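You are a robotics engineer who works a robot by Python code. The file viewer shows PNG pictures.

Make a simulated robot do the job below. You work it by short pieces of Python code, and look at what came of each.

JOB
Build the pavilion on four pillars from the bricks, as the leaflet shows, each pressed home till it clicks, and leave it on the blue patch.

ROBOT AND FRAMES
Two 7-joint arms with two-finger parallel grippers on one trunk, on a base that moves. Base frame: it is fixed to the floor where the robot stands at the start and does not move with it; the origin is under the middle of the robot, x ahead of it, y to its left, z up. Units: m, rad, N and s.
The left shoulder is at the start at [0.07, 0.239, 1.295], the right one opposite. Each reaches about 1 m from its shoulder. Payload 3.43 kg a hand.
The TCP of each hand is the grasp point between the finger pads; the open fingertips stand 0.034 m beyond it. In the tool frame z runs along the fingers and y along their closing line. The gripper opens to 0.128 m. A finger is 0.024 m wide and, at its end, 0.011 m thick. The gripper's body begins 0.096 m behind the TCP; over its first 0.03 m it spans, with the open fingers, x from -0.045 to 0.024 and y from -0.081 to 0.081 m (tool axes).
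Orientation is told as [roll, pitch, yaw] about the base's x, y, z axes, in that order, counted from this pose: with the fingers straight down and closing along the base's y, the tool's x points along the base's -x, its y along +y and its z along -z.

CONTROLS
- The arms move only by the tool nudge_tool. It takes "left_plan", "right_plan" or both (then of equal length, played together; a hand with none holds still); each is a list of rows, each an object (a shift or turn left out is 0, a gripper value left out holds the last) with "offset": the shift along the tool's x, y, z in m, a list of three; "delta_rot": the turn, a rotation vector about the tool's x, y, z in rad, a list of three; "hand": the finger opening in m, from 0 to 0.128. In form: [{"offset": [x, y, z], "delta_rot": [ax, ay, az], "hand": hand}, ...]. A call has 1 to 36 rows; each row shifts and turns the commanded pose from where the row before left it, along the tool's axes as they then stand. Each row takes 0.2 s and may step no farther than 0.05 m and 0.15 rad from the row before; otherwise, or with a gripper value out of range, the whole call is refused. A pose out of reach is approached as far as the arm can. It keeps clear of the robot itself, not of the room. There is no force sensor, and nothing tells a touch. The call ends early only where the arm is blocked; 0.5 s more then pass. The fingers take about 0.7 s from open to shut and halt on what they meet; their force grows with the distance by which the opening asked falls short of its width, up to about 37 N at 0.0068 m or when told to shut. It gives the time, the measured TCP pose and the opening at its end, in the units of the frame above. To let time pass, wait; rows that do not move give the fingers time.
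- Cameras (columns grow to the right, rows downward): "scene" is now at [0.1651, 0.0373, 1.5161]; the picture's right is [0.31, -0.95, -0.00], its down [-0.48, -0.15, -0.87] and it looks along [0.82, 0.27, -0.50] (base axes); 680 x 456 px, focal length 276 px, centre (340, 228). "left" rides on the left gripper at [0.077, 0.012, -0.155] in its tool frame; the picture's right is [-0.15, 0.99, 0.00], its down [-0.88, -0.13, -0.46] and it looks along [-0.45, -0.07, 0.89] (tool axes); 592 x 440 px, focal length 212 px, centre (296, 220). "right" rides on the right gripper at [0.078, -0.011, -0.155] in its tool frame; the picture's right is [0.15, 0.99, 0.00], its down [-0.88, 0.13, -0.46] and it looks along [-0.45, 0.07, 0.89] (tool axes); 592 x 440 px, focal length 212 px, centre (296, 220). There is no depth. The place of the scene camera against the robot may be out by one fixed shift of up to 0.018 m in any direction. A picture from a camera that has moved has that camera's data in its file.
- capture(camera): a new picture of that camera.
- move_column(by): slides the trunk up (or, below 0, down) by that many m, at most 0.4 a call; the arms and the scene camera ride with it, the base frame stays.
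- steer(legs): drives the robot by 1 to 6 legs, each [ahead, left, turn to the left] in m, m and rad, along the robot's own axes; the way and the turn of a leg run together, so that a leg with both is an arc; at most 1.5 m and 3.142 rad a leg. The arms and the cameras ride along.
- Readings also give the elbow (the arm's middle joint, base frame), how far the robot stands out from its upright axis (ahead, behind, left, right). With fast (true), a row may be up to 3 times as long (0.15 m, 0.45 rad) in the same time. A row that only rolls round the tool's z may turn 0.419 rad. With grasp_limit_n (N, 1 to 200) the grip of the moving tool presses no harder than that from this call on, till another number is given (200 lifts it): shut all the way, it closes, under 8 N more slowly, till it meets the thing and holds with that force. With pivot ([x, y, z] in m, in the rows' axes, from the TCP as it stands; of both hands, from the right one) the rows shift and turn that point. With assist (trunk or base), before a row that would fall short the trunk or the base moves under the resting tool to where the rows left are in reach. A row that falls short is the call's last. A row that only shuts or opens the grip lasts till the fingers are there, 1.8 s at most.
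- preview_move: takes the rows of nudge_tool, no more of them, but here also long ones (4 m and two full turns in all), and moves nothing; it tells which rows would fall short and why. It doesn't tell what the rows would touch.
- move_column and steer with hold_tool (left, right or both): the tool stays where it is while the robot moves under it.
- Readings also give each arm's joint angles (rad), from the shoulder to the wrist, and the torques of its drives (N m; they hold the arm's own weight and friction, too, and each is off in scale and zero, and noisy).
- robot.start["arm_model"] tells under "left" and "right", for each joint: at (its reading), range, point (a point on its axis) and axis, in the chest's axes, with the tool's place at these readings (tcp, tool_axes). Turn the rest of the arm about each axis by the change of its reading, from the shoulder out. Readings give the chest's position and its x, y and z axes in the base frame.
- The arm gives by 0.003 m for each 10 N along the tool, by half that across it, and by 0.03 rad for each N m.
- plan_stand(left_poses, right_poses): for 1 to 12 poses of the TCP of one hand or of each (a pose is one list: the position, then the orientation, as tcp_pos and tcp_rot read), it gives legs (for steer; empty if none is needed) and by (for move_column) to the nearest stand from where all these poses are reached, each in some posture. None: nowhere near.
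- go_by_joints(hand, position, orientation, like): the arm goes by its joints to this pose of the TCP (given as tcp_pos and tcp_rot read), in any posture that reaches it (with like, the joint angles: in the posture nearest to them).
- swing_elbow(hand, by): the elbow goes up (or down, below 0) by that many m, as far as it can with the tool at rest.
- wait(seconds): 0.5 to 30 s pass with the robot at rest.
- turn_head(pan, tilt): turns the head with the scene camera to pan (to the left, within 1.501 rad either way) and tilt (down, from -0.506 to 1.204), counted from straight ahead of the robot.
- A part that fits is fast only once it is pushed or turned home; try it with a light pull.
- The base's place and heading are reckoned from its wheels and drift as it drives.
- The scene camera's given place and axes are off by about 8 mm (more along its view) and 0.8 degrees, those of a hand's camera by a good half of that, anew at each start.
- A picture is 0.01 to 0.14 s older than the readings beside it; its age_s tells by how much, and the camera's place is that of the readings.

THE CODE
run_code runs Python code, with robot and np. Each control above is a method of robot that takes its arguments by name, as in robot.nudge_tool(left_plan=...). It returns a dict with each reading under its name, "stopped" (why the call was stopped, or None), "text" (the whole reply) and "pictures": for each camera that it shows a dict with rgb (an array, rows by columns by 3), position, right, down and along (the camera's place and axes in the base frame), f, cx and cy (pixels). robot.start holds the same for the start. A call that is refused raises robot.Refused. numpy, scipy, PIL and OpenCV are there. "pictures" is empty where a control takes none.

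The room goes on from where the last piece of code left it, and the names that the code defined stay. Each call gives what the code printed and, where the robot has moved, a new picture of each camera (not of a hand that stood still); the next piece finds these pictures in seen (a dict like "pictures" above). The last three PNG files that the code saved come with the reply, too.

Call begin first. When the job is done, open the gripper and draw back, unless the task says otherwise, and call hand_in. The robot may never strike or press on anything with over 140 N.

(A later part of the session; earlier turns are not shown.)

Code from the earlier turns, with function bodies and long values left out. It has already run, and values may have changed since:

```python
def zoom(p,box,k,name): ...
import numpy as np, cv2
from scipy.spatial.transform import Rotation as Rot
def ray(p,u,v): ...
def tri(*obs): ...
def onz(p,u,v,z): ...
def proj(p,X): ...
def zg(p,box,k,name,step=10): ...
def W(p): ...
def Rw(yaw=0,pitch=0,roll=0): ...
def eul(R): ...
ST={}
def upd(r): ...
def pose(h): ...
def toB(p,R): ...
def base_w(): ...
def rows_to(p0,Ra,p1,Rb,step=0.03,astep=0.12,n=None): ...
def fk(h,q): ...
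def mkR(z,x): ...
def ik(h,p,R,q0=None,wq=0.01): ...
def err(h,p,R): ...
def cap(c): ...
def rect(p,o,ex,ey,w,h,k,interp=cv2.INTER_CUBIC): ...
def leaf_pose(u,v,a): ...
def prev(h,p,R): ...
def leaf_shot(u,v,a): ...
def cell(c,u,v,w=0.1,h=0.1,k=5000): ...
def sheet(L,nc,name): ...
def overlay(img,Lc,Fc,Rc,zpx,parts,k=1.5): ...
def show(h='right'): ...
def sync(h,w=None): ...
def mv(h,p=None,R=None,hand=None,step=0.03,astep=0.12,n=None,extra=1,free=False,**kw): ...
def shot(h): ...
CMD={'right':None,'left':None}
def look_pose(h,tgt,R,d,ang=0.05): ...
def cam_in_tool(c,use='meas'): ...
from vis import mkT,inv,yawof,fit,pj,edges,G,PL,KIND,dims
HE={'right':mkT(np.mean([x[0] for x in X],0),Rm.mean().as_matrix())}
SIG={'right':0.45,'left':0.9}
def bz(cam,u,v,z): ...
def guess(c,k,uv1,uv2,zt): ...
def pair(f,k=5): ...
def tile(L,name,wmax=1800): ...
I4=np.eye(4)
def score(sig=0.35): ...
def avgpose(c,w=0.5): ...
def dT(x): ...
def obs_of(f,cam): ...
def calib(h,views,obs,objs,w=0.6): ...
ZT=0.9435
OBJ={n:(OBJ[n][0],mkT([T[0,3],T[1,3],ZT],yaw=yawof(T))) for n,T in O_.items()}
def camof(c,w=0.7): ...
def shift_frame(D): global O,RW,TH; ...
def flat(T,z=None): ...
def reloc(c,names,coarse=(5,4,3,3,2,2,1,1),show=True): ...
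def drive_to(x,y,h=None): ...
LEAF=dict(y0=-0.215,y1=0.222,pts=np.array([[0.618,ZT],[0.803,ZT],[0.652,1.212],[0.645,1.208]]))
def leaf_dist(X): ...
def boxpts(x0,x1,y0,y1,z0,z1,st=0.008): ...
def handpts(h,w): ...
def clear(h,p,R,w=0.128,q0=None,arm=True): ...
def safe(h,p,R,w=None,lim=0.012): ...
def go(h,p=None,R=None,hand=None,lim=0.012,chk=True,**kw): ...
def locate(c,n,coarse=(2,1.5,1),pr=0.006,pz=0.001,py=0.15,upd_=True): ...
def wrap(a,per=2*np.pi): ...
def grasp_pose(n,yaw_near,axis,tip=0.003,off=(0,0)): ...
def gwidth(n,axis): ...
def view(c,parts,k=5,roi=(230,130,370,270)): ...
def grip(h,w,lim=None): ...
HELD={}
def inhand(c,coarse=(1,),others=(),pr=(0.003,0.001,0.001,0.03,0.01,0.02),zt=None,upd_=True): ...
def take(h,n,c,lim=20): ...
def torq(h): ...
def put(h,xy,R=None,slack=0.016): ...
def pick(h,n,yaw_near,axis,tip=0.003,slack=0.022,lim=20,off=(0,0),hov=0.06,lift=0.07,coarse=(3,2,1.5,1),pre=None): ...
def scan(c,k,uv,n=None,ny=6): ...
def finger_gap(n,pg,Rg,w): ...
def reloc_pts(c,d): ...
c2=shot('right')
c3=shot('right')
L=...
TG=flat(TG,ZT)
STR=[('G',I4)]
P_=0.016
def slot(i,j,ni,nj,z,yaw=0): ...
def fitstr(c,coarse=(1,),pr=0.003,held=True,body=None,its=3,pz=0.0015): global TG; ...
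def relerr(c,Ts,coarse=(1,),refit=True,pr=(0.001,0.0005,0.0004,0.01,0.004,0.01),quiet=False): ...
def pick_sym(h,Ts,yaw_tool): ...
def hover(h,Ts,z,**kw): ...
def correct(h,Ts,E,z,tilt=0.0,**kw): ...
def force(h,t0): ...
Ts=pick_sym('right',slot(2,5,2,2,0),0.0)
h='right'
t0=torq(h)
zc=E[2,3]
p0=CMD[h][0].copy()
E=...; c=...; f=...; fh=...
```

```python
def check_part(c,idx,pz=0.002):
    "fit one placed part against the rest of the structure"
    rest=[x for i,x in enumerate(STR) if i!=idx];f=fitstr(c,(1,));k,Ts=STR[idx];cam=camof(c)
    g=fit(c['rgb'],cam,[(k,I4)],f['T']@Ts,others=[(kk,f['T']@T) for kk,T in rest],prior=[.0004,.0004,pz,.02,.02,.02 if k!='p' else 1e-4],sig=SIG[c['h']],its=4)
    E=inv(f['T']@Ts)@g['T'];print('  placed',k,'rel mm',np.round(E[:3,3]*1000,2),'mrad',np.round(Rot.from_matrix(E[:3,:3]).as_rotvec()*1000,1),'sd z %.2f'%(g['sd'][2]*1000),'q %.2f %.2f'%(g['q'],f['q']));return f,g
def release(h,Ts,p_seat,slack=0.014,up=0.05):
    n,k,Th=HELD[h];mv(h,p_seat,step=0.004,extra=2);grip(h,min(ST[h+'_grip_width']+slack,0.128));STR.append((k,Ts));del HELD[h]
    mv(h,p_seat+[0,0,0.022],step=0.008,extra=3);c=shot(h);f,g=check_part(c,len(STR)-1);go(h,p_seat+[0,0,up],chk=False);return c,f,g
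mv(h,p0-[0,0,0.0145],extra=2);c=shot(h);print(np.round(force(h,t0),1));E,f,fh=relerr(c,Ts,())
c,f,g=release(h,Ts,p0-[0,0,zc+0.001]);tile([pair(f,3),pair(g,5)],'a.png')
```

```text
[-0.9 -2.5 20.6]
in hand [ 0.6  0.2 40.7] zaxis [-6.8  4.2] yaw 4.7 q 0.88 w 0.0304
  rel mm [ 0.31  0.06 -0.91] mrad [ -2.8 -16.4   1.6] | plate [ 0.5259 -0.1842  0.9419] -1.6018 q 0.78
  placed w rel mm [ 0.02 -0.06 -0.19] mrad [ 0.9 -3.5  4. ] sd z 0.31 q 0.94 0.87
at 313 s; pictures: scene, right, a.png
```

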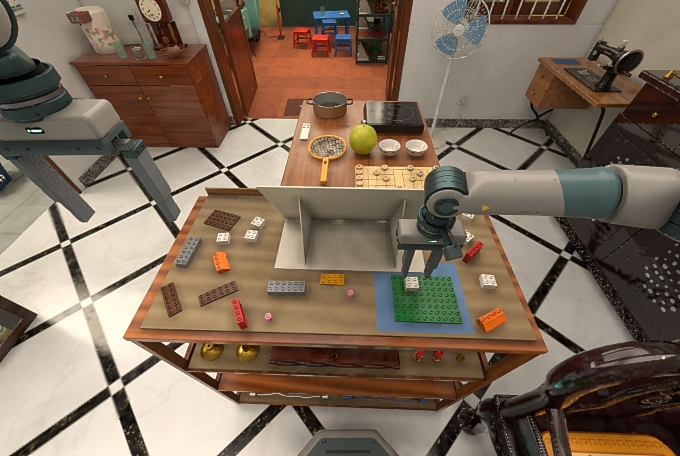

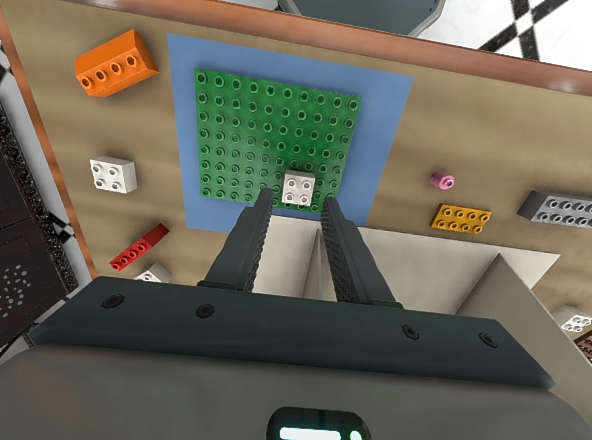

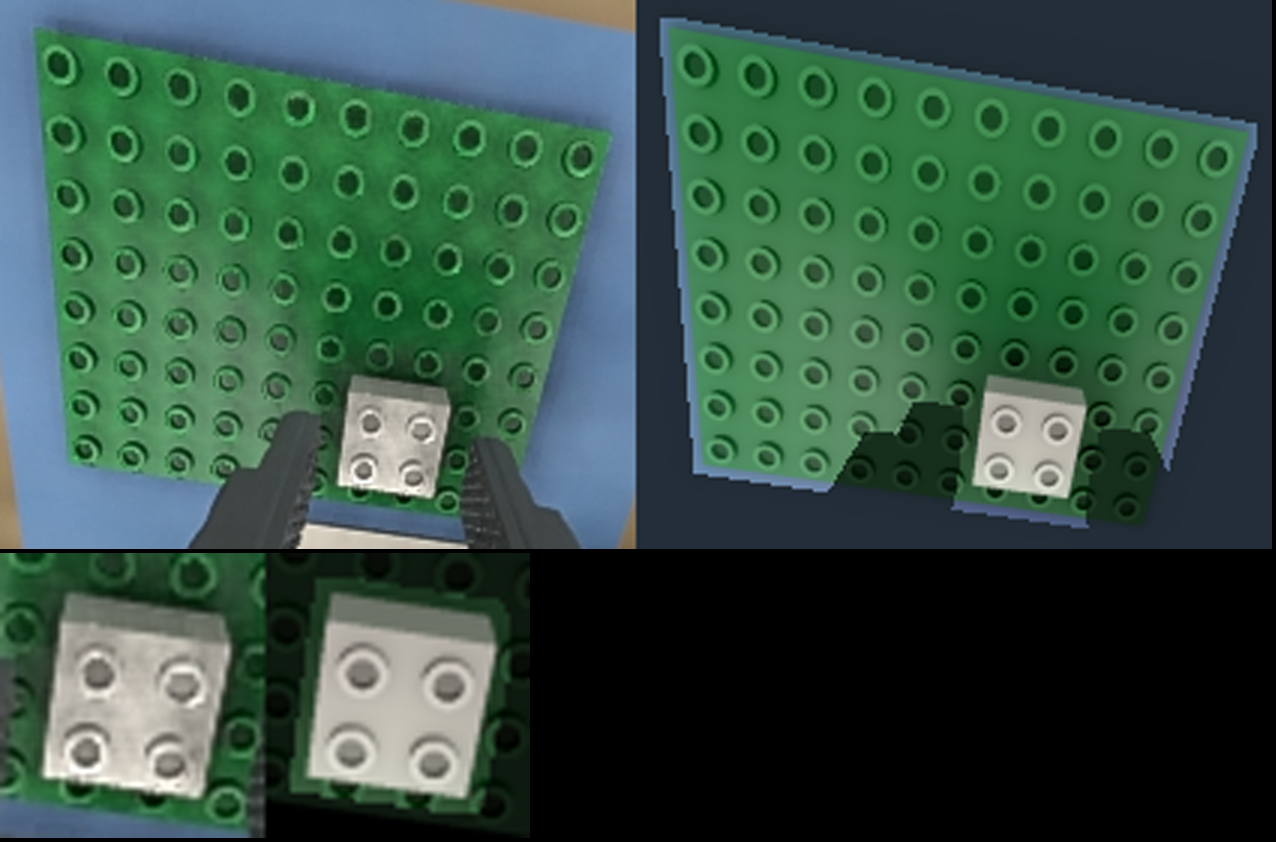

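```python
def camof(c,w=0.7):
    if np.linalg.norm(c['cmd'][0]-c['meas'][0])>0.002: w=1.0
    Tt=avgpose(c,w);return dict(T=Tt@HE[c['h']],f=c['f'],cx=c['cx']-.5,cy=c['cy']-.5,tool=Tt,grip=c['grip'])
def align(h,Ts,hov=0.05,tol=0.0004,zh=0.014,coarse=(2,1)):
    hover(h,Ts,hov);hover(h,Ts,zh+0.006,extra=3);c=shot(h);E,f,fh=relerr(c,Ts,coarse)
    if f['q']<0.7 or np.hypot(*E[:2,3])>0.007: tile([pair(f,3),pair(fh,4)],'a.png');raise RuntimeError('check the fit')
    correct(h,Ts,E,0.008);c=shot(h);E,f,fh=relerr(c,Ts,())
    for i in range(4):
        correct(h,Ts,E,0.0050);c=shot(h);E,f,fh=relerr(c,Ts,(),refit=False)
        a=dims(HELD[h][1])[0];yw=abs(Rot.from_matrix(E[:3,:3]).as_rotvec()[2])*(HELD[h][1]!='p')
        if np.hypot(*E[:2,3])<tol and yw*a<0.0003: break
    return E,f,c
def press(h,Ts,E,depths,stop_ok=0.0004):
    t0=torq(h);zc=E[2,3];p0=CMD[h][0].copy();p_seat=p0-[0,0,zc+0.0005]
    for d in depths:
        mv(h,p0-[0,0,zc+d],step=0.002,extra=2);c=shot(h);print('cmd z %.1f'%(-d*1000),'err',np.round(err(h,*CMD[h])[0],1),'F',np.round(force(h,t0),1))
        E,f,fh=relerr(c,Ts,(),pr=(0.001,0.0005,0.001,0.01,0.004,0.01))
        if E[2,3]>0.0033 and d>=0 or np.hypot(*E[:2,3])>0.001:
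            mv(h,p0,step=0.003);tile([pair(f,3),pair(fh,4)],'a.png');raise RuntimeError('not entering')
    return E,p_seat,c
def place(h,sl,yaw_tool,depths=(0.0,0.005,0.009),hov=0.05,up=0.05,slack=0.014):
    Ts=pick_sym(h,sl,yaw_tool);E,f,c=align(h,Ts,hov);E,ps,c=press(h,Ts,E,depths)
    if E[2,3]>0.0006: globals().update(LAST=(Ts,ps));raise RuntimeError('not home')
    c,f,g=release(h,Ts,ps,slack,up);tile([pair(f,3),pair(g,4)],'b.png');return c
go(h,[0.56,-0.3,1.07]);pick(h,'w8',0,None,tip=0.007,lim=200)
place(h,slot(6,5,2,2,0),0.0)
```

```text
w8 at [ 0.5708 -0.3565  0.943 ] yaw 1.488 moved [ 0.2 -0.  -0.3] q 0.97
w8 at [ 0.5712 -0.3573  0.9428] yaw 1.491 moved [ 0.4 -0.8 -0.2] q 0.96
w8 at [ 0.5709 -0.3563  0.9436] yaw 1.488 moved [-0.3  1.   0.8] q 0.96
width 0.0302
in hand [ 0.38  0.4  41.32] zaxis [-1.7  0.1] yaw 7.7 q 0.84 w 0.0302
in hand [ 0.52  0.35 41.2 ] zaxis [-5.8  0.9] yaw 6.6 q 0.89 w 0.0302
  rel mm [ 1.24  0.35 19.46] mrad [ 1.2 -2.  -3. ] | plate [ 0.5254 -0.1833  0.9437] -1.6010 q 0.91
in hand [ 0.62  0.32 41.  ] zaxis [-6.3  0.9] yaw 3.5 q 0.90 w 0.0302
  rel mm [-0.17 -0.98  9.23] mrad [2.7 2.6 9.9] | plate [ 0.5261 -0.1839  0.944 ] -1.6017 q 0.74
  rel mm [1.37 1.89 4.91] mrad [ 5.7 -4.2 -8.8] | plate [ 0.5256 -0.1834  0.9441] -1.6000 q 0.67
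  rel mm [-0.72 -1.26  4.43] mrad [ 6.6 -0.4  1.4] | plate [ 0.5256 -0.1835  0.9433] -1.5996 q 0.91
  rel mm [-0.44 -0.33  5.63] mrad [ 6.2 -0.2  1. ] | plate [ 0.5252 -0.1833  0.9432] -1.5996 q 0.91
  rel mm [-0.2   0.57  4.86] mrad [7.1 0.2 0.9] | plate [ 0.5256 -0.1837  0.9435] -1.5998 q 0.91
cmd z -0.0 err [1.1 0.8 3.4] F [-0.8  0.5  4.6]
in hand [ 0.71  0.34 40.69] zaxis [-5.  1.] yaw 4.4 q 0.90 w 0.0302
  rel mm [0.03 0.09 3.2 ] mrad [ 3.6 -1.1  0.7] | plate [ 0.5256 -0.1832  0.9436] -1.6003 q 0.91
cmd z -5.0 err [ 0.4 -0.   5.5] F [-1.4 -0.5  9.1]
in hand [ 0.64  0.32 40.83] zaxis [-4.2  1. ] yaw 3.2 q 0.90 w 0.0302
  rel mm [-0.13  0.14  0.06] mrad [4.4 0.2 1.5] | plate [ 0.525  -0.1838  0.9438] -1.5999 q 0.90
cmd z -9.0 err [0.4 0.1 9.4] F [-3.3 -2.  19.5]
in hand [ 0.71  0.29 40.54] zaxis [-2.6  1. ] yaw 4.0 q 0.90 w 0.0302
  rel mm [-0.02  0.09  0.18] mrad [ 2.7 -0.5  0.9] | plate [ 0.5249 -0.1839  0.9438] -1.6002 q 0.91
  placed w rel mm [ 0.08 -0.02 -0.3 ] mrad [ 4.6 -1.4  0.6] sd z 0.35 q 0.93 0.91
at 337 s; pictures: scene, right, a.png, b.png
```

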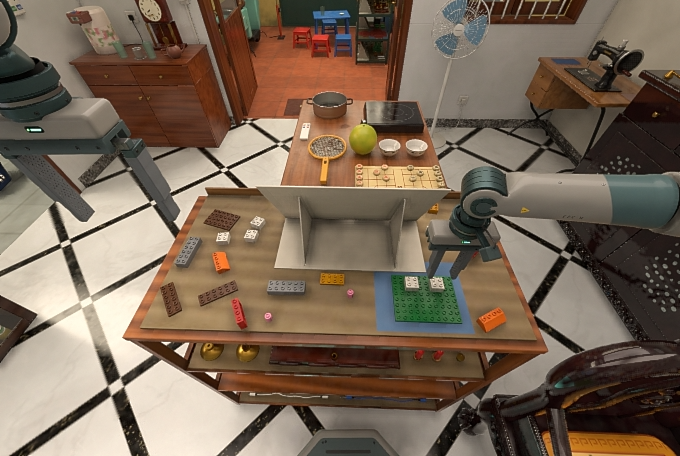

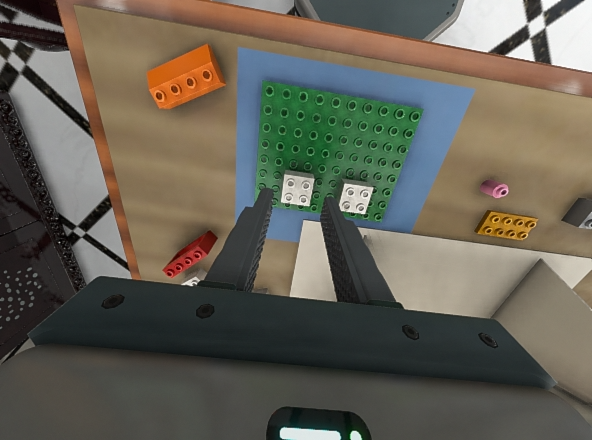

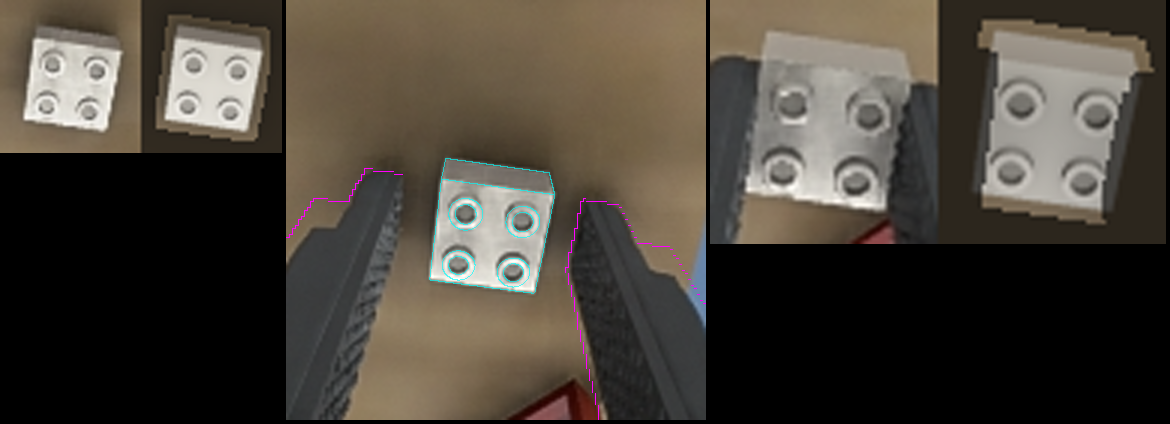

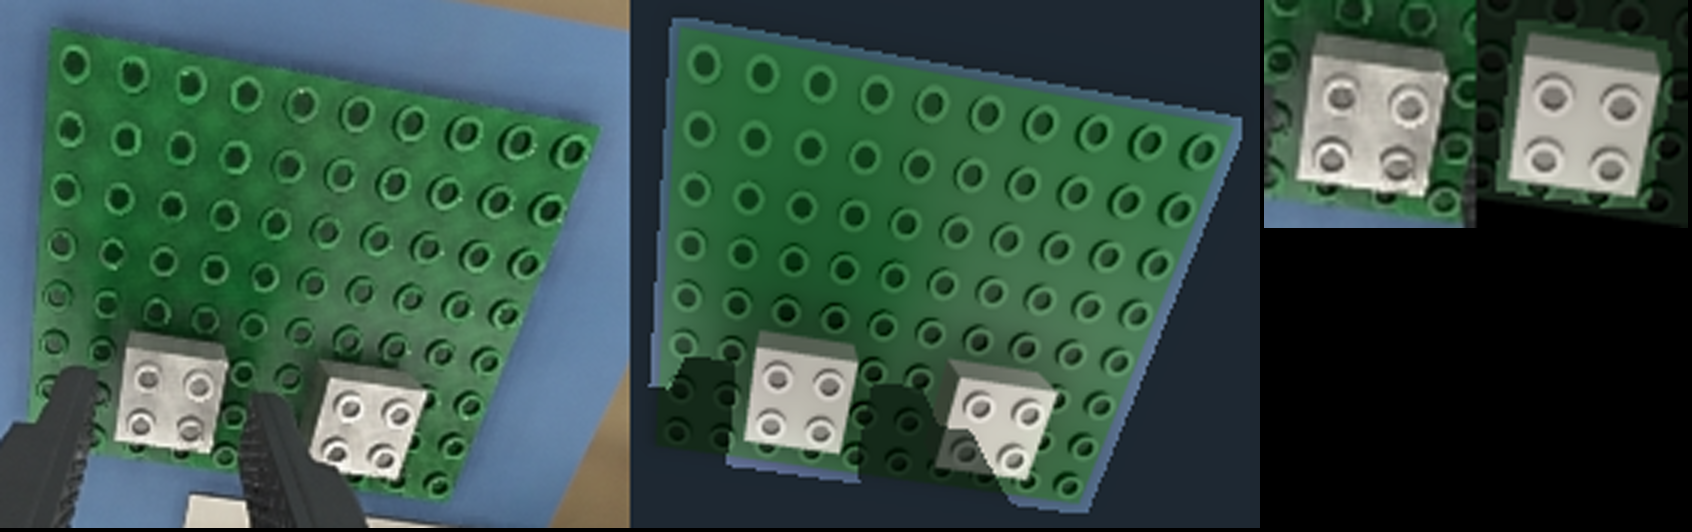

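```python
def fitstr(c,coarse=(1,),pr=0.003,held=True,body=None,its=6,pz=0.0015):
    global TG
    h=c['h'];cam=camof(c);oth=[(HELD[h][1],cam['tool']@HELD[h][2])] if held and h in HELD else []
    co=tuple(coarse) if len(coarse)>1 else (1.3,0.8)
    f=fit(c['rgb'],cam,STR if body is None else body,TG,others=oth,zt=ZT,prior=[pr,pr,pz,.004,.004,.03],coarse=co,sig=SIG[h],its=its,S=3)
    if f['q']>0.6: TG=flat(f['T'],ZT)
    return f
def align(h,Ts,hov=0.05,tol=0.0004,zh=0.014,coarse=(2,1.5,1)):
    hover(h,Ts,hov);hover(h,Ts,zh+0.006,extra=3);c=shot(h);E,f,fh=relerr(c,Ts,coarse)
    if f['q']<0.7 or np.hypot(*E[:2,3])>0.007: tile([pair(f,3),pair(fh,4)],'a.png');raise RuntimeError('check the fit')
    correct(h,Ts,E,0.008);c=shot(h);E,f,fh=relerr(c,Ts,())
    for i in range(5):
        E2=E.copy();E2[:2,3]*=0.7 if i else 0.9
        correct(h,Ts,E2,0.0050);c=shot(h);E,f,fh=relerr(c,Ts,(),refit=False)
        a=dims(HELD[h][1])[0];yw=abs(Rot.from_matrix(E[:3,:3]).as_rotvec()[2])*(HELD[h][1]!='p')
        if np.hypot(*E[:2,3])<tol and yw*a<0.0003: break
    return E,f,c
def options(n,axis,w,tip=0.007,yaws=(0,-1.57,1.57,3.14)):
    seen_=[]
    for y in yaws:
        pg,Rg=grasp_pose(n,y,axis,tip);yy=round(eul(Rg)[2],2)
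        if yy in seen_: continue
        seen_.append(yy);a=clear('right',pg,Rg,w);b=clear('right',pg+[0,0,0.06],Rg,w)
        print(n,yy,'hand/arm/ik',*a[:3],'|',*b[:3],finger_gap(n,pg,Rg,w),np.round(a[3],2))
for n in('w7','w6','w5','y1'): options(n,None,0.048)
options('r2',0,0.08);options('r2',1,0.036);print(base_w(),ST['chest position'])
```

```text
w7 0.68 hand/arm/ik 0.025 0.057 0.119 | 0.034 0.077 0.119 (0.0262, 'r2') [ 1.6   0.69 -2.2   1.47 -1.57  0.96 -2.95]
w7 -0.89 hand/arm/ik 0.023 0.091 0.0 | 0.023 0.109 0.0 (0.0023, 'r2') [ 1.29  0.74 -1.62  1.3  -1.71  1.29 -1.64]
w7 2.25 hand/arm/ik 0.047 0.07 0.723 | 0.067 0.071 0.776 (0.0023, 'r2') [ 1.57  0.66 -2.52  1.68 -2.81  0.4  -2.95]
w7 -2.46 hand/arm/ik 0.031 0.091 0.0 | 0.035 0.109 0.0 (0.0262, 'r2') [ 1.24  0.74 -1.54  1.3  -1.76  1.33 -0.08]
w6 0.32 hand/arm/ik -0.025 0.038 0.0 | -0.003 0.067 0.0 (0.0382, 'w7') [ 1.32  0.56 -1.66  1.21 -1.7   1.29 -2.77]
w6 -1.25 hand/arm/ik -0.027 0.038 0.0 | 0.003 0.066 0.0 (0.0439, 'w7') [ 1.29  0.56 -1.6   1.21 -1.74  1.32 -1.21]
w6 1.89 hand/arm/ik -0.001 0.007 0.535 | 0.009 0.023 0.562 (0.0439, 'w7') [ 1.69  0.47 -2.52  1.8  -2.35  0.66 -2.95]
w6 -2.82 hand/arm/ik -0.031 0.036 0.0 | -0.013 0.065 0.0 (0.0382, 'w7') [ 1.23  0.56 -1.49  1.21 -1.81  1.38  0.35]
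w5 -0.58 hand/arm/ik 0.084 0.134 0.0 | 0.096 0.158 0.0 (0.06, 'y1') [ 1.29  0.49 -1.55  0.67 -1.63  1.31 -2.36]
w5 -2.15 hand/arm/ik 0.091 0.134 0.0 | 0.108 0.158 0.0 (0.0427, 'w7') [ 1.29  0.49 -1.53  0.67 -1.65  1.32 -0.79]
w5 0.99 hand/arm/ik 0.086 0.053 0.393 | 0.103 0.06 0.408 (0.0427, 'w7') [ 1.71  0.55 -2.52  1.44 -1.7   0.66 -2.95]
w5 2.56 hand/arm/ik 0.107 0.178 0.815 | 0.131 0.181 0.848 (0.06, 'y1') [ 1.16  0.41 -2.52  0.08 -2.81 -1.17 -2.95]
y1 -0.2 hand/arm/ik 0.03 0.04 0.0 | 0.058 0.085 0.0 (0.0575, 'w5') [ 1.31  0.23 -1.54  0.4  -1.64  1.32 -2.75]
y1 -1.77 hand/arm/ik 0.037 0.04 0.0 | 0.054 0.085 0.0 (0.0424, 'w6') [ 1.3   0.23 -1.53  0.4  -1.65  1.32 -1.18]
y1 1.37 hand/arm/ik 0.037 -0.034 0.492 | 0.054 -0.013 0.51 (0.0424, 'w6') [ 1.69  0.4  -2.52  1.48 -1.91  0.6  -2.95]
y1 2.94 hand/arm/ik 0.041 0.096 0.977 | 0.067 0.103 0.982 (0.0575, 'w5') [ 1.22  0.26 -2.52  0.08 -2.81 -1.24 -2.95]
r2 0.73 hand/arm/ik 0.026 0.064 0.061 | 0.026 0.081 0.067 (0.0164, 'w7') [ 1.68  0.74 -2.32  1.63 -1.57  0.89 -2.95]
r2 -2.41 hand/arm/ik 0.024 0.077 0.0 | 0.034 0.094 0.0 (0.0164, 'w7') [ 1.21  0.86 -1.54  1.56 -1.81  1.33  0.01]
r2 -0.84 hand/arm/ik 0.037 0.077 0.0 | 0.043 0.094 0.0 (0.0113, 'w7') [ 1.28  0.85 -1.65  1.56 -1.77  1.27 -1.54]
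r2 2.3 hand/arm/ik 0.029 0.089 0.725 | 0.033 0.121 0.765 (0.0113, 'w7') [ 1.58  0.68 -2.52  1.91 -2.81  0.65 -2.95]
(np.float64(0.035345204295721695), np.float64(0.0021141319082956913), 0.01151304906094372) [0.2053, 0.0484, 1.4158]
at 337 s; pictures: none, as the robot has not moved
```

```python
go(h,[0.56,-0.36,1.08]);go(h,[0.62,-0.39,1.08],Rw(-1.3));go(h,[0.70,-0.38,1.07],Rw(-2.46))
pick(h,'w7',-2.46,None,tip=0.007,lim=200,slack=0.018)
go(h,[0.62,-0.39,1.08],Rw(-1.3));go(h,[0.52,-0.33,1.08],Rw(0))
place(h,slot(6,1,2,2,0),0.0)
```

```text
w7 at [ 0.7193 -0.342   0.9438] yaw 0.673 moved [-0.1 -1.4 -0.3] q 0.97
w7 at [ 0.7201 -0.3425  0.9428] yaw 0.674 moved [ 0.8 -0.5 -1. ] q 0.96
w7 at [ 0.7196 -0.3419  0.9435] yaw 0.677 moved [-0.5  0.6  0.8] q 0.94
width 0.0304
in hand [-1.46  0.34 42.19] zaxis [-5.3 -0.7] yaw -3.2 q 0.92 w 0.0304
in hand [-1.39  0.37 41.73] zaxis [-6.3 -0.1] yaw -4.8 q 0.92 w 0.0304
  rel mm [ 0.41  0.21 20.4 ] mrad [-1.   0.3  1.9] | plate [ 0.5247 -0.1828  0.9438] -1.6010 q 0.92
in hand [-1.23  0.35 41.44] zaxis [-7.   0.6] yaw -4.3 q 0.92 w 0.0304
  rel mm [0.17 0.09 8.1 ] mrad [-0.8 -1.   1.7] | plate [ 0.5254 -0.1829  0.944 ] -1.6019 q 0.92
  rel mm [ 0.24 -0.25  5.37] mrad [-0.6 -0.2  1.3] | plate [ 0.5252 -0.1837  0.9438] -1.6020 q 0.92
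cmd z -0.0 err [-0.9 -0.   2.4] F [-1.1  0.6  7. ]
in hand [-1.15  0.31 41.22] zaxis [-6.   1.1] yaw -2.7 q 0.92 w 0.0304
  rel mm [ 0.11 -0.    2.9 ] mrad [-1.   0.7  2. ] | plate [ 0.5244 -0.1828  0.9431] -1.6035 q 0.92
cmd z -5.0 err [-0.9 -0.8  5.9] F [-2.2 -0.4 13.9]
in hand [-1.16  0.31 41.19] zaxis [-5.   1.4] yaw -1.4 q 0.91 w 0.0304
  rel mm [ 0.08  0.   -0.11] mrad [0.3 0.1 0.9] | plate [ 0.5245 -0.1836  0.9447] -1.6038 q 0.92
cmd z -9.0 err [-0.9 -0.8  9.9] F [-3.  -1.8 21.7]
in hand [-1.14  0.31 41.11] zaxis [-4.9  1.4] yaw -1.7 q 0.92 w 0.0304
  rel mm [ 0.1  -0.   -0.05] mrad [0.2 0.4 1.3] | plate [ 0.5245 -0.1836  0.9447] -1.6039 q 0.92
  placed w rel mm [-0.06 -0.02 -0.48] mrad [ 2.1 -5.1 -0.3] sd z 0.33 q 0.94 0.91
at 368 s; pictures: scene, right, a.png, b.png
```

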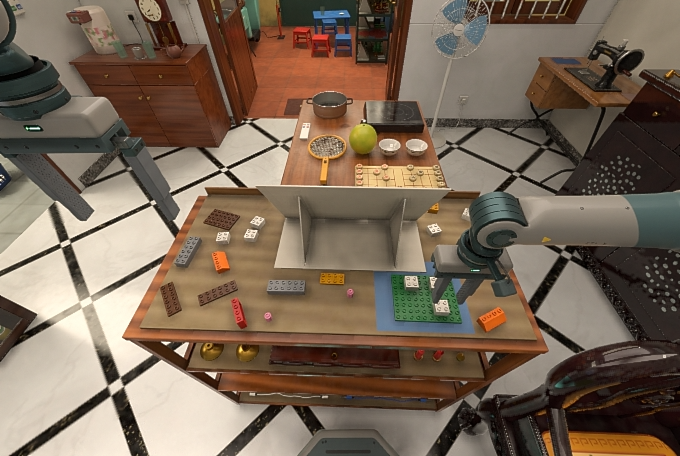

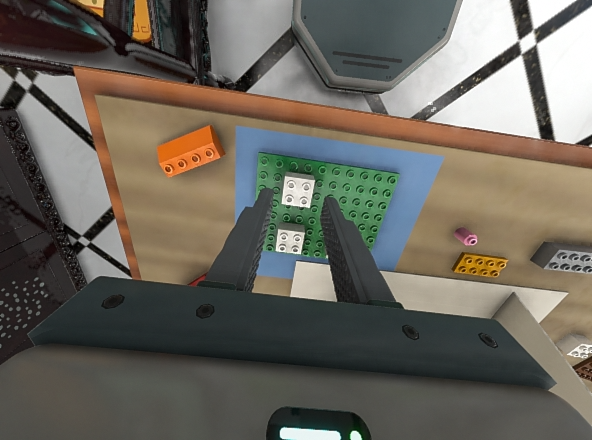

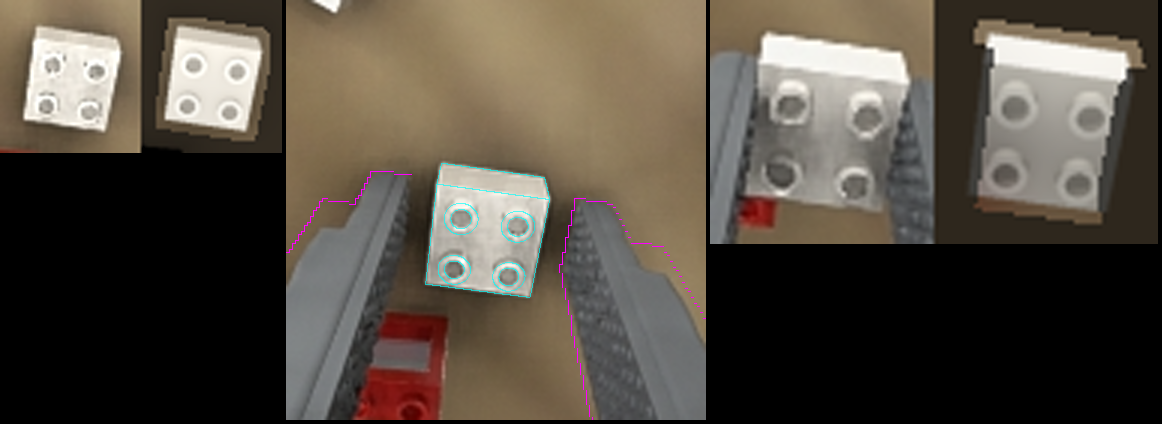

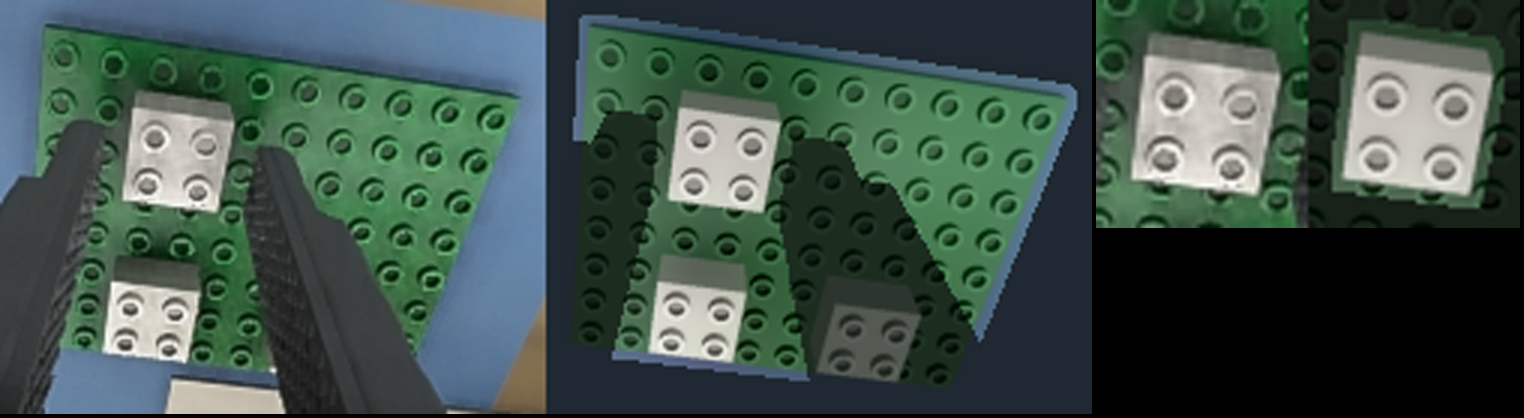

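```python
go(h,[0.54,-0.36,1.08]);go(h,[0.70,-0.39,1.07],Rw(-0.58))
pick(h,'w5',-0.58,None,tip=0.007,lim=200)
cR=shot(h)
go(h,[0.68,-0.39,1.08]);go(h,[0.52,-0.33,1.08],Rw(0))
place(h,slot(2,1,2,2,0),0.0)
```

```text
w5 at [ 0.8123 -0.3767  0.9436] yaw 0.993 moved [-0.5 -0.2  0.8] q 0.98
w5 at [ 0.8124 -0.3761  0.9433] yaw 0.991 moved [ 0.1  0.7 -0.4] q 0.95
w5 at [ 0.8121 -0.3767  0.9431] yaw 0.990 moved [-0.2 -0.6 -0.1] q 0.95
width 0.0303
in hand [-0.26  0.39 40.52] zaxis [5.7 1.4] yaw 3.2 q 0.91 w 0.0303
in hand [-0.12  0.3  40.27] zaxis [2.5 1.9] yaw 1.3 q 0.90 w 0.0303
  rel mm [ 0.6  -0.19 19.36] mrad [ 6.3 -0.5  3.1] | plate [ 0.5251 -0.1819  0.9444] -1.6036 q 0.92
in hand [ 0.01  0.27 40.04] zaxis [0.2 2.7] yaw 0.2 q 0.91 w 0.0303
  rel mm [0.2  0.63 8.63] mrad [ 3.7  1.4 -4.2] | plate [ 0.5253 -0.1837  0.9441] -1.6031 q 0.92
  rel mm [-0.17 -0.43  4.71] mrad [4.4 2.9 4.1] | plate [ 0.5252 -0.1821  0.9444] -1.6031 q 0.92
  rel mm [ 0.54 -0.56  5.1 ] mrad [ 5.   3.3 -4.8] | plate [ 0.5269 -0.1826  0.9444] -1.6027 q 0.92
  rel mm [0.   0.41 5.32] mrad [6.5 3.8 4.4] | plate [ 0.5255 -0.1834  0.9441] -1.6025 q 0.92
  rel mm [-0.37  0.32  4.58] mrad [ 7.3  5.  -4.6] | plate [ 0.5253 -0.1826  0.9439] -1.6025 q 0.92
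  rel mm [0.24 0.28 4.84] mrad [9.  5.3 4.1] | plate [ 0.526  -0.1828  0.9447] -1.6022 q 0.92
cmd z -0.0 err [0.8 1.5 2.7] F [-1.  -0.8  6.4]
in hand [ 0.1   0.24 39.79] zaxis [0.7 2.9] yaw -1.4 q 0.92 w 0.0303
  rel mm [-0.01  0.08  3.13] mrad [6.6 6.4 4.3] | plate [ 0.5263 -0.1813  0.9442] -1.6002 q 0.92
cmd z -5.0 err [0.9 0.  3.6] F [-2.1 -1.4 13.8]
in hand [ 0.07  0.25 39.81] zaxis [1.7 2.6] yaw -0.2 q 0.92 w 0.0303
  rel mm [0.   0.02 0.13] mrad [3.2 3.2 3.1] | plate [ 0.5265 -0.1829  0.9433] -1.6031 q 0.92
cmd z -9.0 err [0.9 0.1 7.6] F [-2.9 -4.4 20.1]
in hand [ 0.02  0.26 39.98] zaxis [0.7 2.8] yaw 0.7 q 0.91 w 0.0303
  rel mm [ 0.03 -0.02 -0.03] mrad [4.  3.6 2.1] | plate [ 0.5265 -0.1828  0.9432] -1.6030 q 0.92
  placed w rel mm [ 0.04 -0.04 -0.3 ] mrad [6.7 1.3 0.5] sd z 0.35 q 0.93 0.90
at 401 s; pictures: scene, right, a.png, b.png
```

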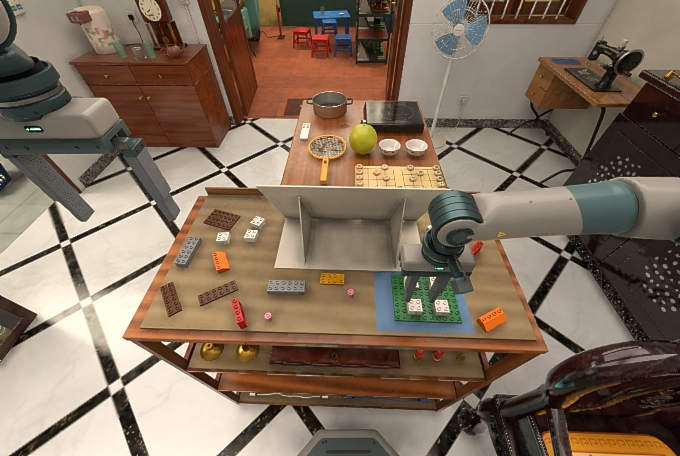

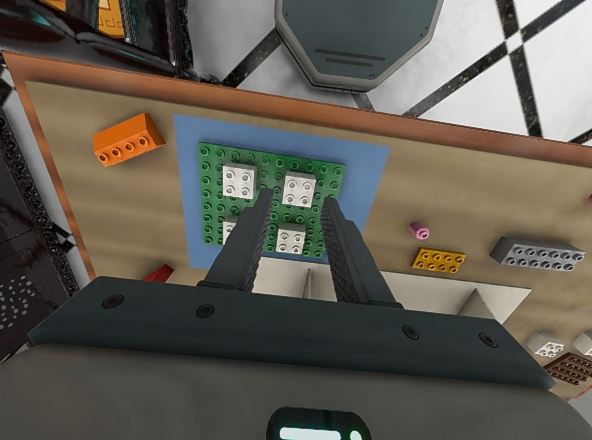

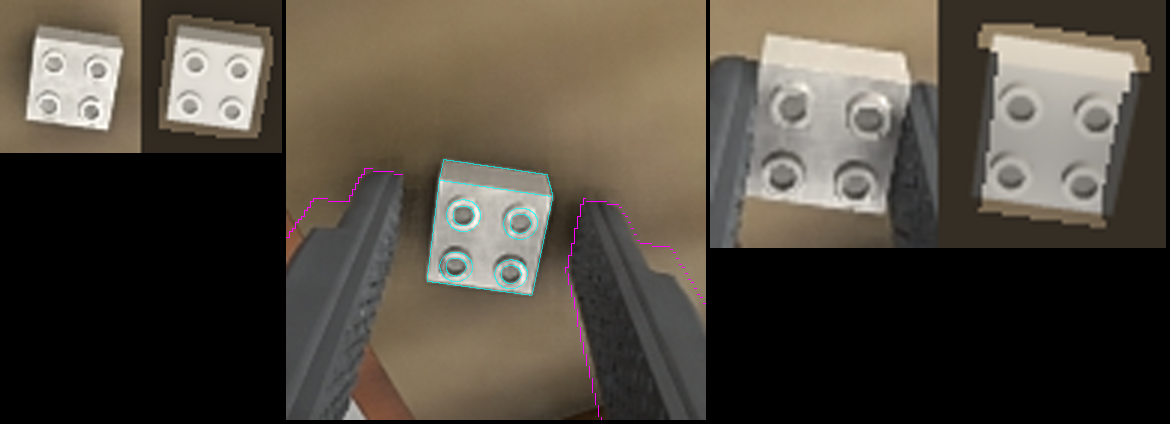

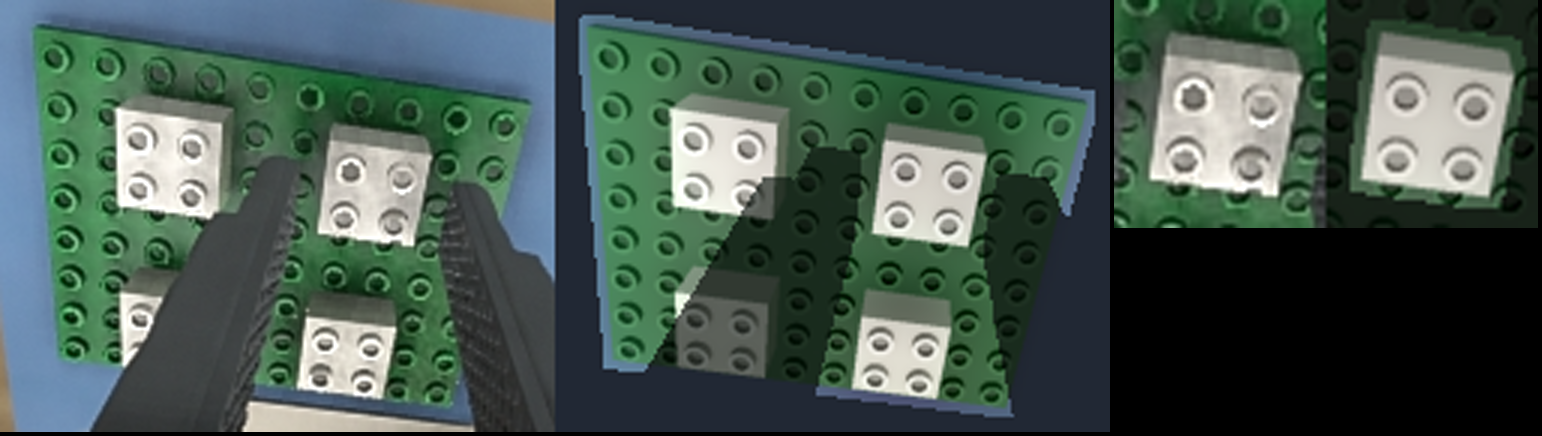

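```python
def align(h,Ts,hov=0.05,tol=0.00045,zh=0.014,coarse=(2,1.5,1)):
    hover(h,Ts,hov);hover(h,Ts,zh+0.006,extra=3);c=shot(h);E,f,fh=relerr(c,Ts,coarse)
    if f['q']<0.7 or np.hypot(*E[:2,3])>0.007: tile([pair(f,3),pair(fh,4)],'a.png');raise RuntimeError('check the fit')
    correct(h,Ts,E,0.008);c=shot(h);E,f,fh=relerr(c,Ts,())
    for i in range(5):
        E2=E.copy();E2[:2,3]*=0.6 if i else 0.8;E2[:3,:3]=Rot.from_rotvec(Rot.from_matrix(E[:3,:3]).as_rotvec()*0.45).as_matrix()
        correct(h,Ts,E2,0.0050);c=shot(h);E,f,fh=relerr(c,Ts,(),refit=False)
        a=dims(HELD[h][1])[0];yw=abs(Rot.from_matrix(E[:3,:3]).as_rotvec()[2])*(HELD[h][1]!='p')
        if np.hypot(*E[:2,3])<tol and yw*a<0.0003: break
    return E,f,c
def tilted(n,yaw_near,axis,tilt,tip=0.003):
    pg,Rg=grasp_pose(n,yaw_near,axis,0.0);R=Rg@Rot.from_rotvec([0,tilt,0]).as_matrix()
    ctr=np.array([pg[0],pg[1],ZT+tip+0.012*abs(np.sin(tilt))])+Rg[:,0]*0.003*np.sign(tilt)
    return ctr-R[:,2]*0.034,R
for y,t in((-1.25,0.5),(-1.25,0.6),(-1.25,0.7),(-4.39,-0.3)):
    pg,Rg=tilted('w6',y,None,t);print(y,t,pg,clear(h,pg,Rg,0.05),clear(h,pg-Rg[:,2]*0.05,Rg,0.05)[:3])
go(h,[0.54,-0.36,1.08]);pg,Rg=tilted('w6',-1.25,None,0.65);go(h,[0.66,-0.39,1.08],Rw(-1.25));go(h,pg+[0,-0.06,0.06],Rg,hand=0.052,extra=3)
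c=shot(h);f=locate(c,'w6');f2=locate(c,'y1')
zg(c,(100,0,500,300),3.5,'a.png')
```

```text
-1.25 0.5 [ 0.751  -0.2647  0.9821] (np.float64(0.014), np.float64(0.128), np.float64(0.0), array([ 1.1651,  0.5494, -1.337 ,  0.8183, -1.3272,  1.3999, -1.7227])) (np.float64(0.039), np.float64(0.154), np.float64(0.0))
-1.25 0.6 [ 0.7519 -0.2674  0.9813] (np.float64(0.014), np.float64(0.138), np.float64(0.0), array([ 1.146 ,  0.5104, -1.2734,  0.6764, -1.2719,  1.4668, -1.8373])) (np.float64(0.043), np.float64(0.162), np.float64(0.0))
-1.25 0.7 [ 0.7528 -0.27    0.9802] (np.float64(0.015), np.float64(0.137), np.float64(0.0), array([ 1.1421,  0.4398, -1.2044,  0.4652, -1.2401,  1.5586, -1.977 ])) (np.float64(0.048), np.float64(0.151), np.float64(0.0))
-4.39 -0.3 [ 0.749  -0.2587  0.9825] (np.float64(0.013), np.float64(0.045), np.float64(0.565), array([ 1.6242,  0.6167, -2.5156,  1.6523, -2.5439,  0.1833, -2.952 ])) (np.float64(0.028), np.float64(0.047), np.float64(0.611))
w6 at [ 0.7448 -0.2523  0.9444] yaw 0.325 moved [-1.9 -0.3  1.2] q 0.98
y1 at [ 0.8417 -0.2688  0.9431] yaw 1.365 moved [-3.1 -0.9 -0.5] q 0.96
at 409 s; pictures: scene, right, a.png
```

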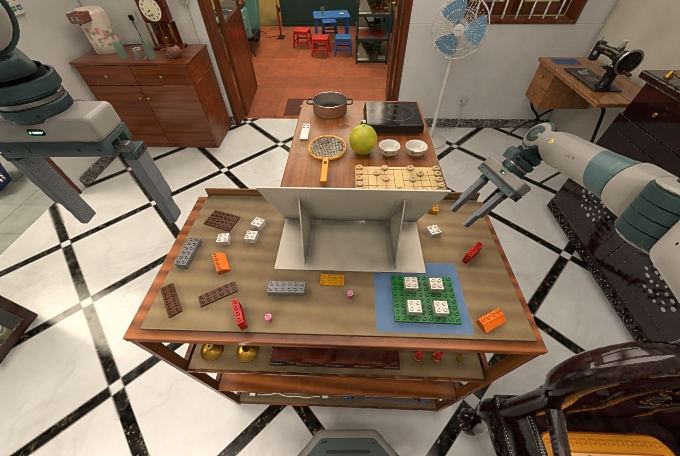

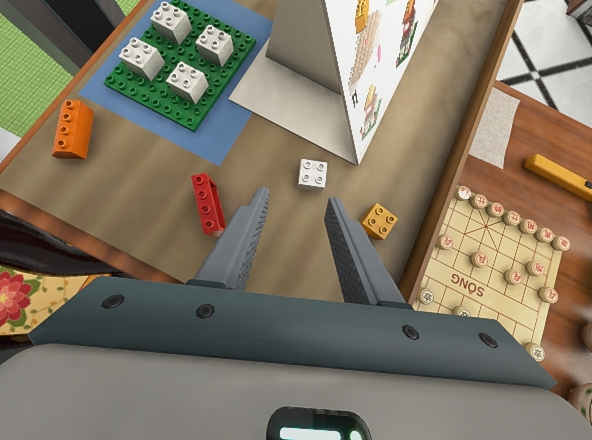

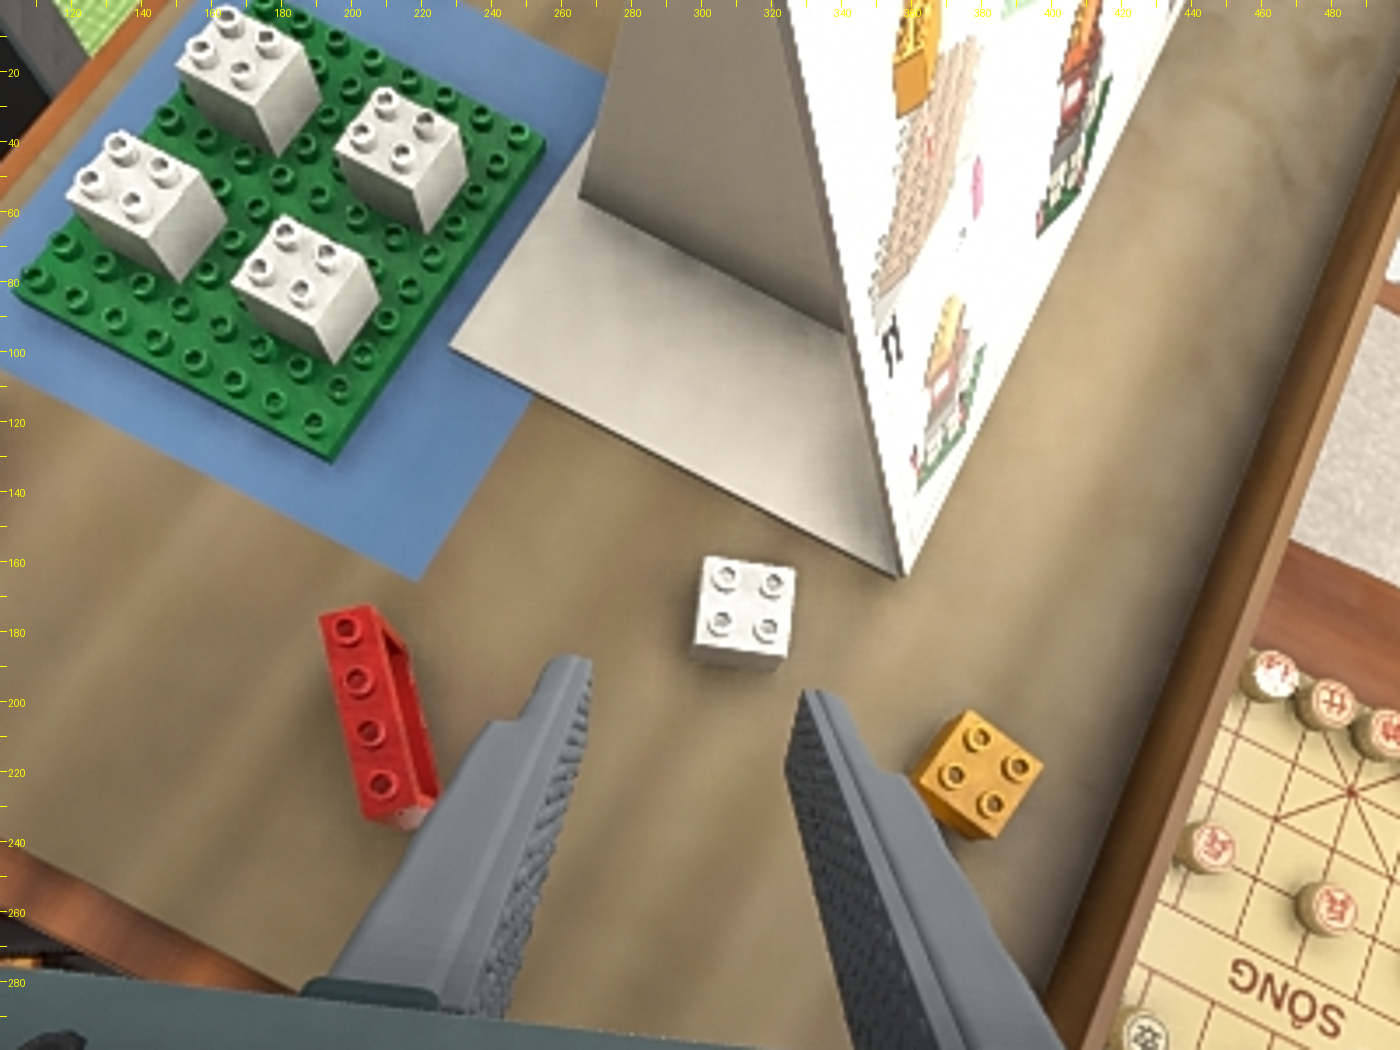

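```python
cam=camof(c);print(bz(cam,358,164,ZT+.002),bz(cam,228,98,ZT+.002))
pg,Rg=tilted('w6',-1.25,None,0.62);go(h,pg-Rg[:,2]*0.045,Rg,extra=3);c=shot(h);locate(c,'w6',pr=0.003)
pg,Rg=tilted('w6',-1.25,None,0.62);go(h,pg-Rg[:,2]*0.008,Rg,step=0.01,extra=3);c=shot(h);locate(c,'w6',pr=0.002,coarse=(1,))
pg,Rg=tilted('w6',-1.25,None,0.62);go(h,pg,Rg,step=0.005,extra=3);c=shot(h);locate(c,'w6',pr=0.001,coarse=(1,));L=[view(c,[OBJ['w6']],4)]
take(h,'w6',c,25);go(h,pg+[0,-0.012,0.03],step=0.01);go(h,pg+[0,-0.07,0.08],extra=2);c=shot(h);f=inhand(c);L.append(pair(f))
go(h,[0.575,-0.385,CMD[h][0][2]]);L.append(pair(put(h,(0.565,-0.365))));tile(L,'b.png')
```

```text
[ 0.7931 -0.2056  0.9455] [ 0.6004 -0.2019  0.9455]
w6 at [ 0.7454 -0.2518  0.9443] yaw 0.327 moved [ 0.5  0.6 -0.1] q 0.98
w6 at [ 0.7458 -0.2518  0.9433] yaw 0.328 moved [ 0.4  0.  -1. ] q 0.98
w6 at [ 0.7453 -0.2515  0.9439] yaw 0.327 moved [-0.5  0.3  0.6] q 0.97
width 0.031
in hand [-7.53  0.31 40.41] zaxis [583.3   4.1] yaw 5.4 q 0.88 w 0.031
down err [-0.2474  0.704   0.0351]
w6 at [ 0.5642 -0.3652  0.9443] yaw 0.323 moved [-0.9 -0.2  0.8] q 0.97
at 426 s; pictures: scene, right, b.png
```

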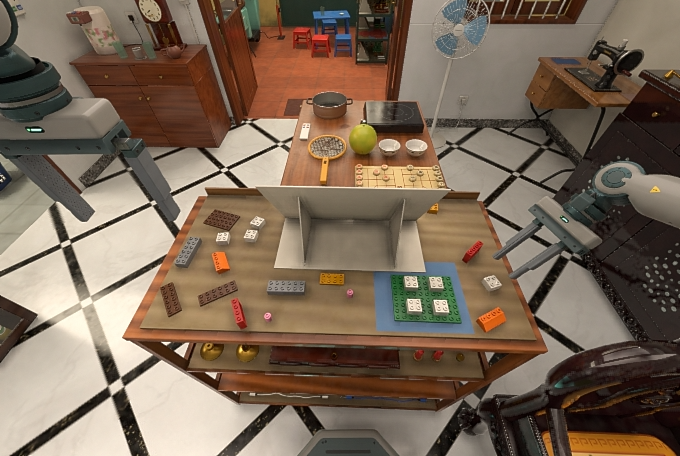

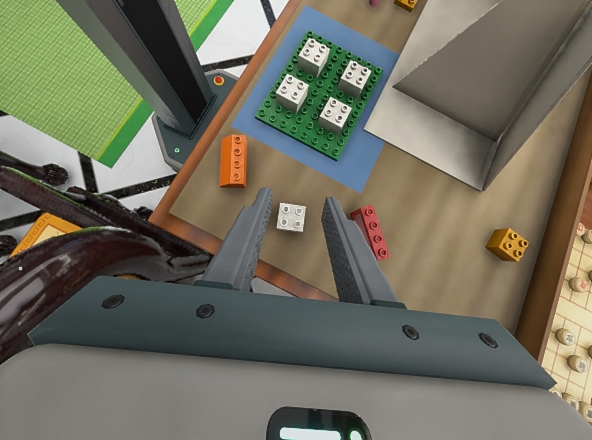

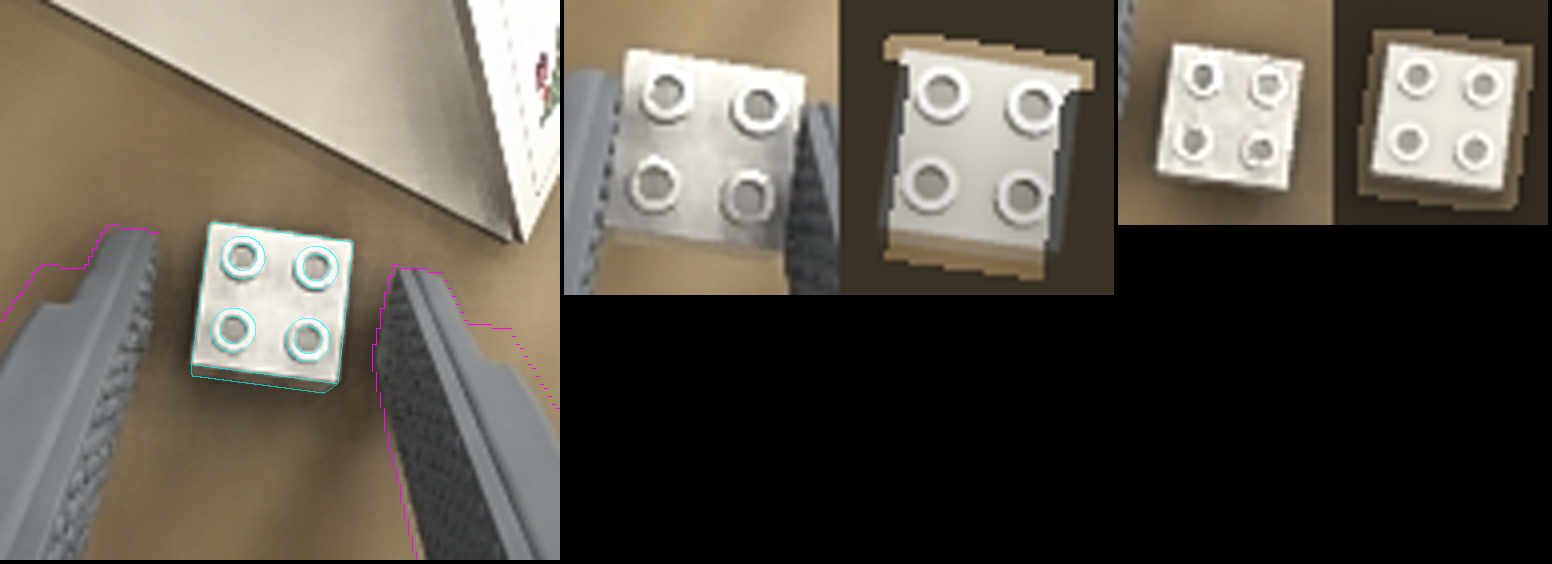

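```python
go(h,[0.555,-0.365,1.06],Rw(-1.25));go(h,R=Rw(0.32))
pick(h,'w6',0.32,None,tip=0.004,lim=200,coarse=(1.5,1))
go(h,[0.55,-0.33,1.09],Rw(0))
place(h,slot(6,5,2,2,3),0.0)
```

```text
w6 at [ 0.5655 -0.3647  0.9427] yaw 0.318 moved [ 1.3  0.5 -1.6] q 0.98
w6 at [ 0.5643 -0.3647  0.9444] yaw 0.318 moved [-1.2 -0.   1.6] q 0.96
w6 at [ 0.5648 -0.3647  0.9436] yaw 0.316 moved [ 0.5 -0.  -0.8] q 0.96
width 0.0307
in hand [-0.52  0.39 37.34] zaxis [ 1.5 -2.6] yaw -0.0 q 0.84 w 0.0307
in hand [-0.51  0.39 37.33] zaxis [ 1.1 -2.3] yaw -1.0 q 0.85 w 0.0307
  rel mm [ 0.54  0.67 19.9 ] mrad [-1.8  2.2  2.2] | plate [ 0.5262 -0.1826  0.9442] -1.6022 q 0.92
in hand [-0.37  0.37 37.31] zaxis [-4.5 -2. ] yaw -1.8 q 0.86 w 0.0307
  rel mm [-0.15 -0.68  7.28] mrad [-2.4  8.3  3.2] | plate [ 0.5258 -0.1825  0.9442] -1.6024 q 0.93
  rel mm [-0.11  0.    4.8 ] mrad [-2.1  8.9  3.2] | plate [ 0.5261 -0.1822  0.9446] -1.6056 q 0.92
cmd z -0.0 err [-0.6  0.5  2.6] F [-0.7  0.1  4.8]
in hand [-0.16  0.31 37.11] zaxis [-10.7  -1.3] yaw -3.8 q 0.86 w 0.0307
  rel mm [-0.89  0.45  3.84] mrad [-0.8 11.1  5. ] | plate [ 0.5253 -0.1826  0.9435] -1.5995 q 0.92
Traceback (most recent call last):
  File "code57", line 5, in <module>
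    place(h,slot(6,5,2,2,3),0.0)
    ~~~~~^^^^^^^^^^^^^^^^^^^^^^^
  File "code51", line 23, in place
    Ts=pick_sym(h,sl,yaw_tool);E,f,c=align(h,Ts,hov);E,ps,c=press(h,Ts,E,depths)
                                                            ~~~~~^^^^^^^^^^^^^^^
  File "code51", line 20, in press
    mv(h,p0,step=0.003);tile([pair(f,3),pair(fh,4)],'a.png');raise RuntimeError('not entering')
                                                             ^^^^^^^^^^^^^^^^^^^^^^^^^^^^^^^^^^
RuntimeError: not entering
at 446 s; pictures: scene, right, a.png
```

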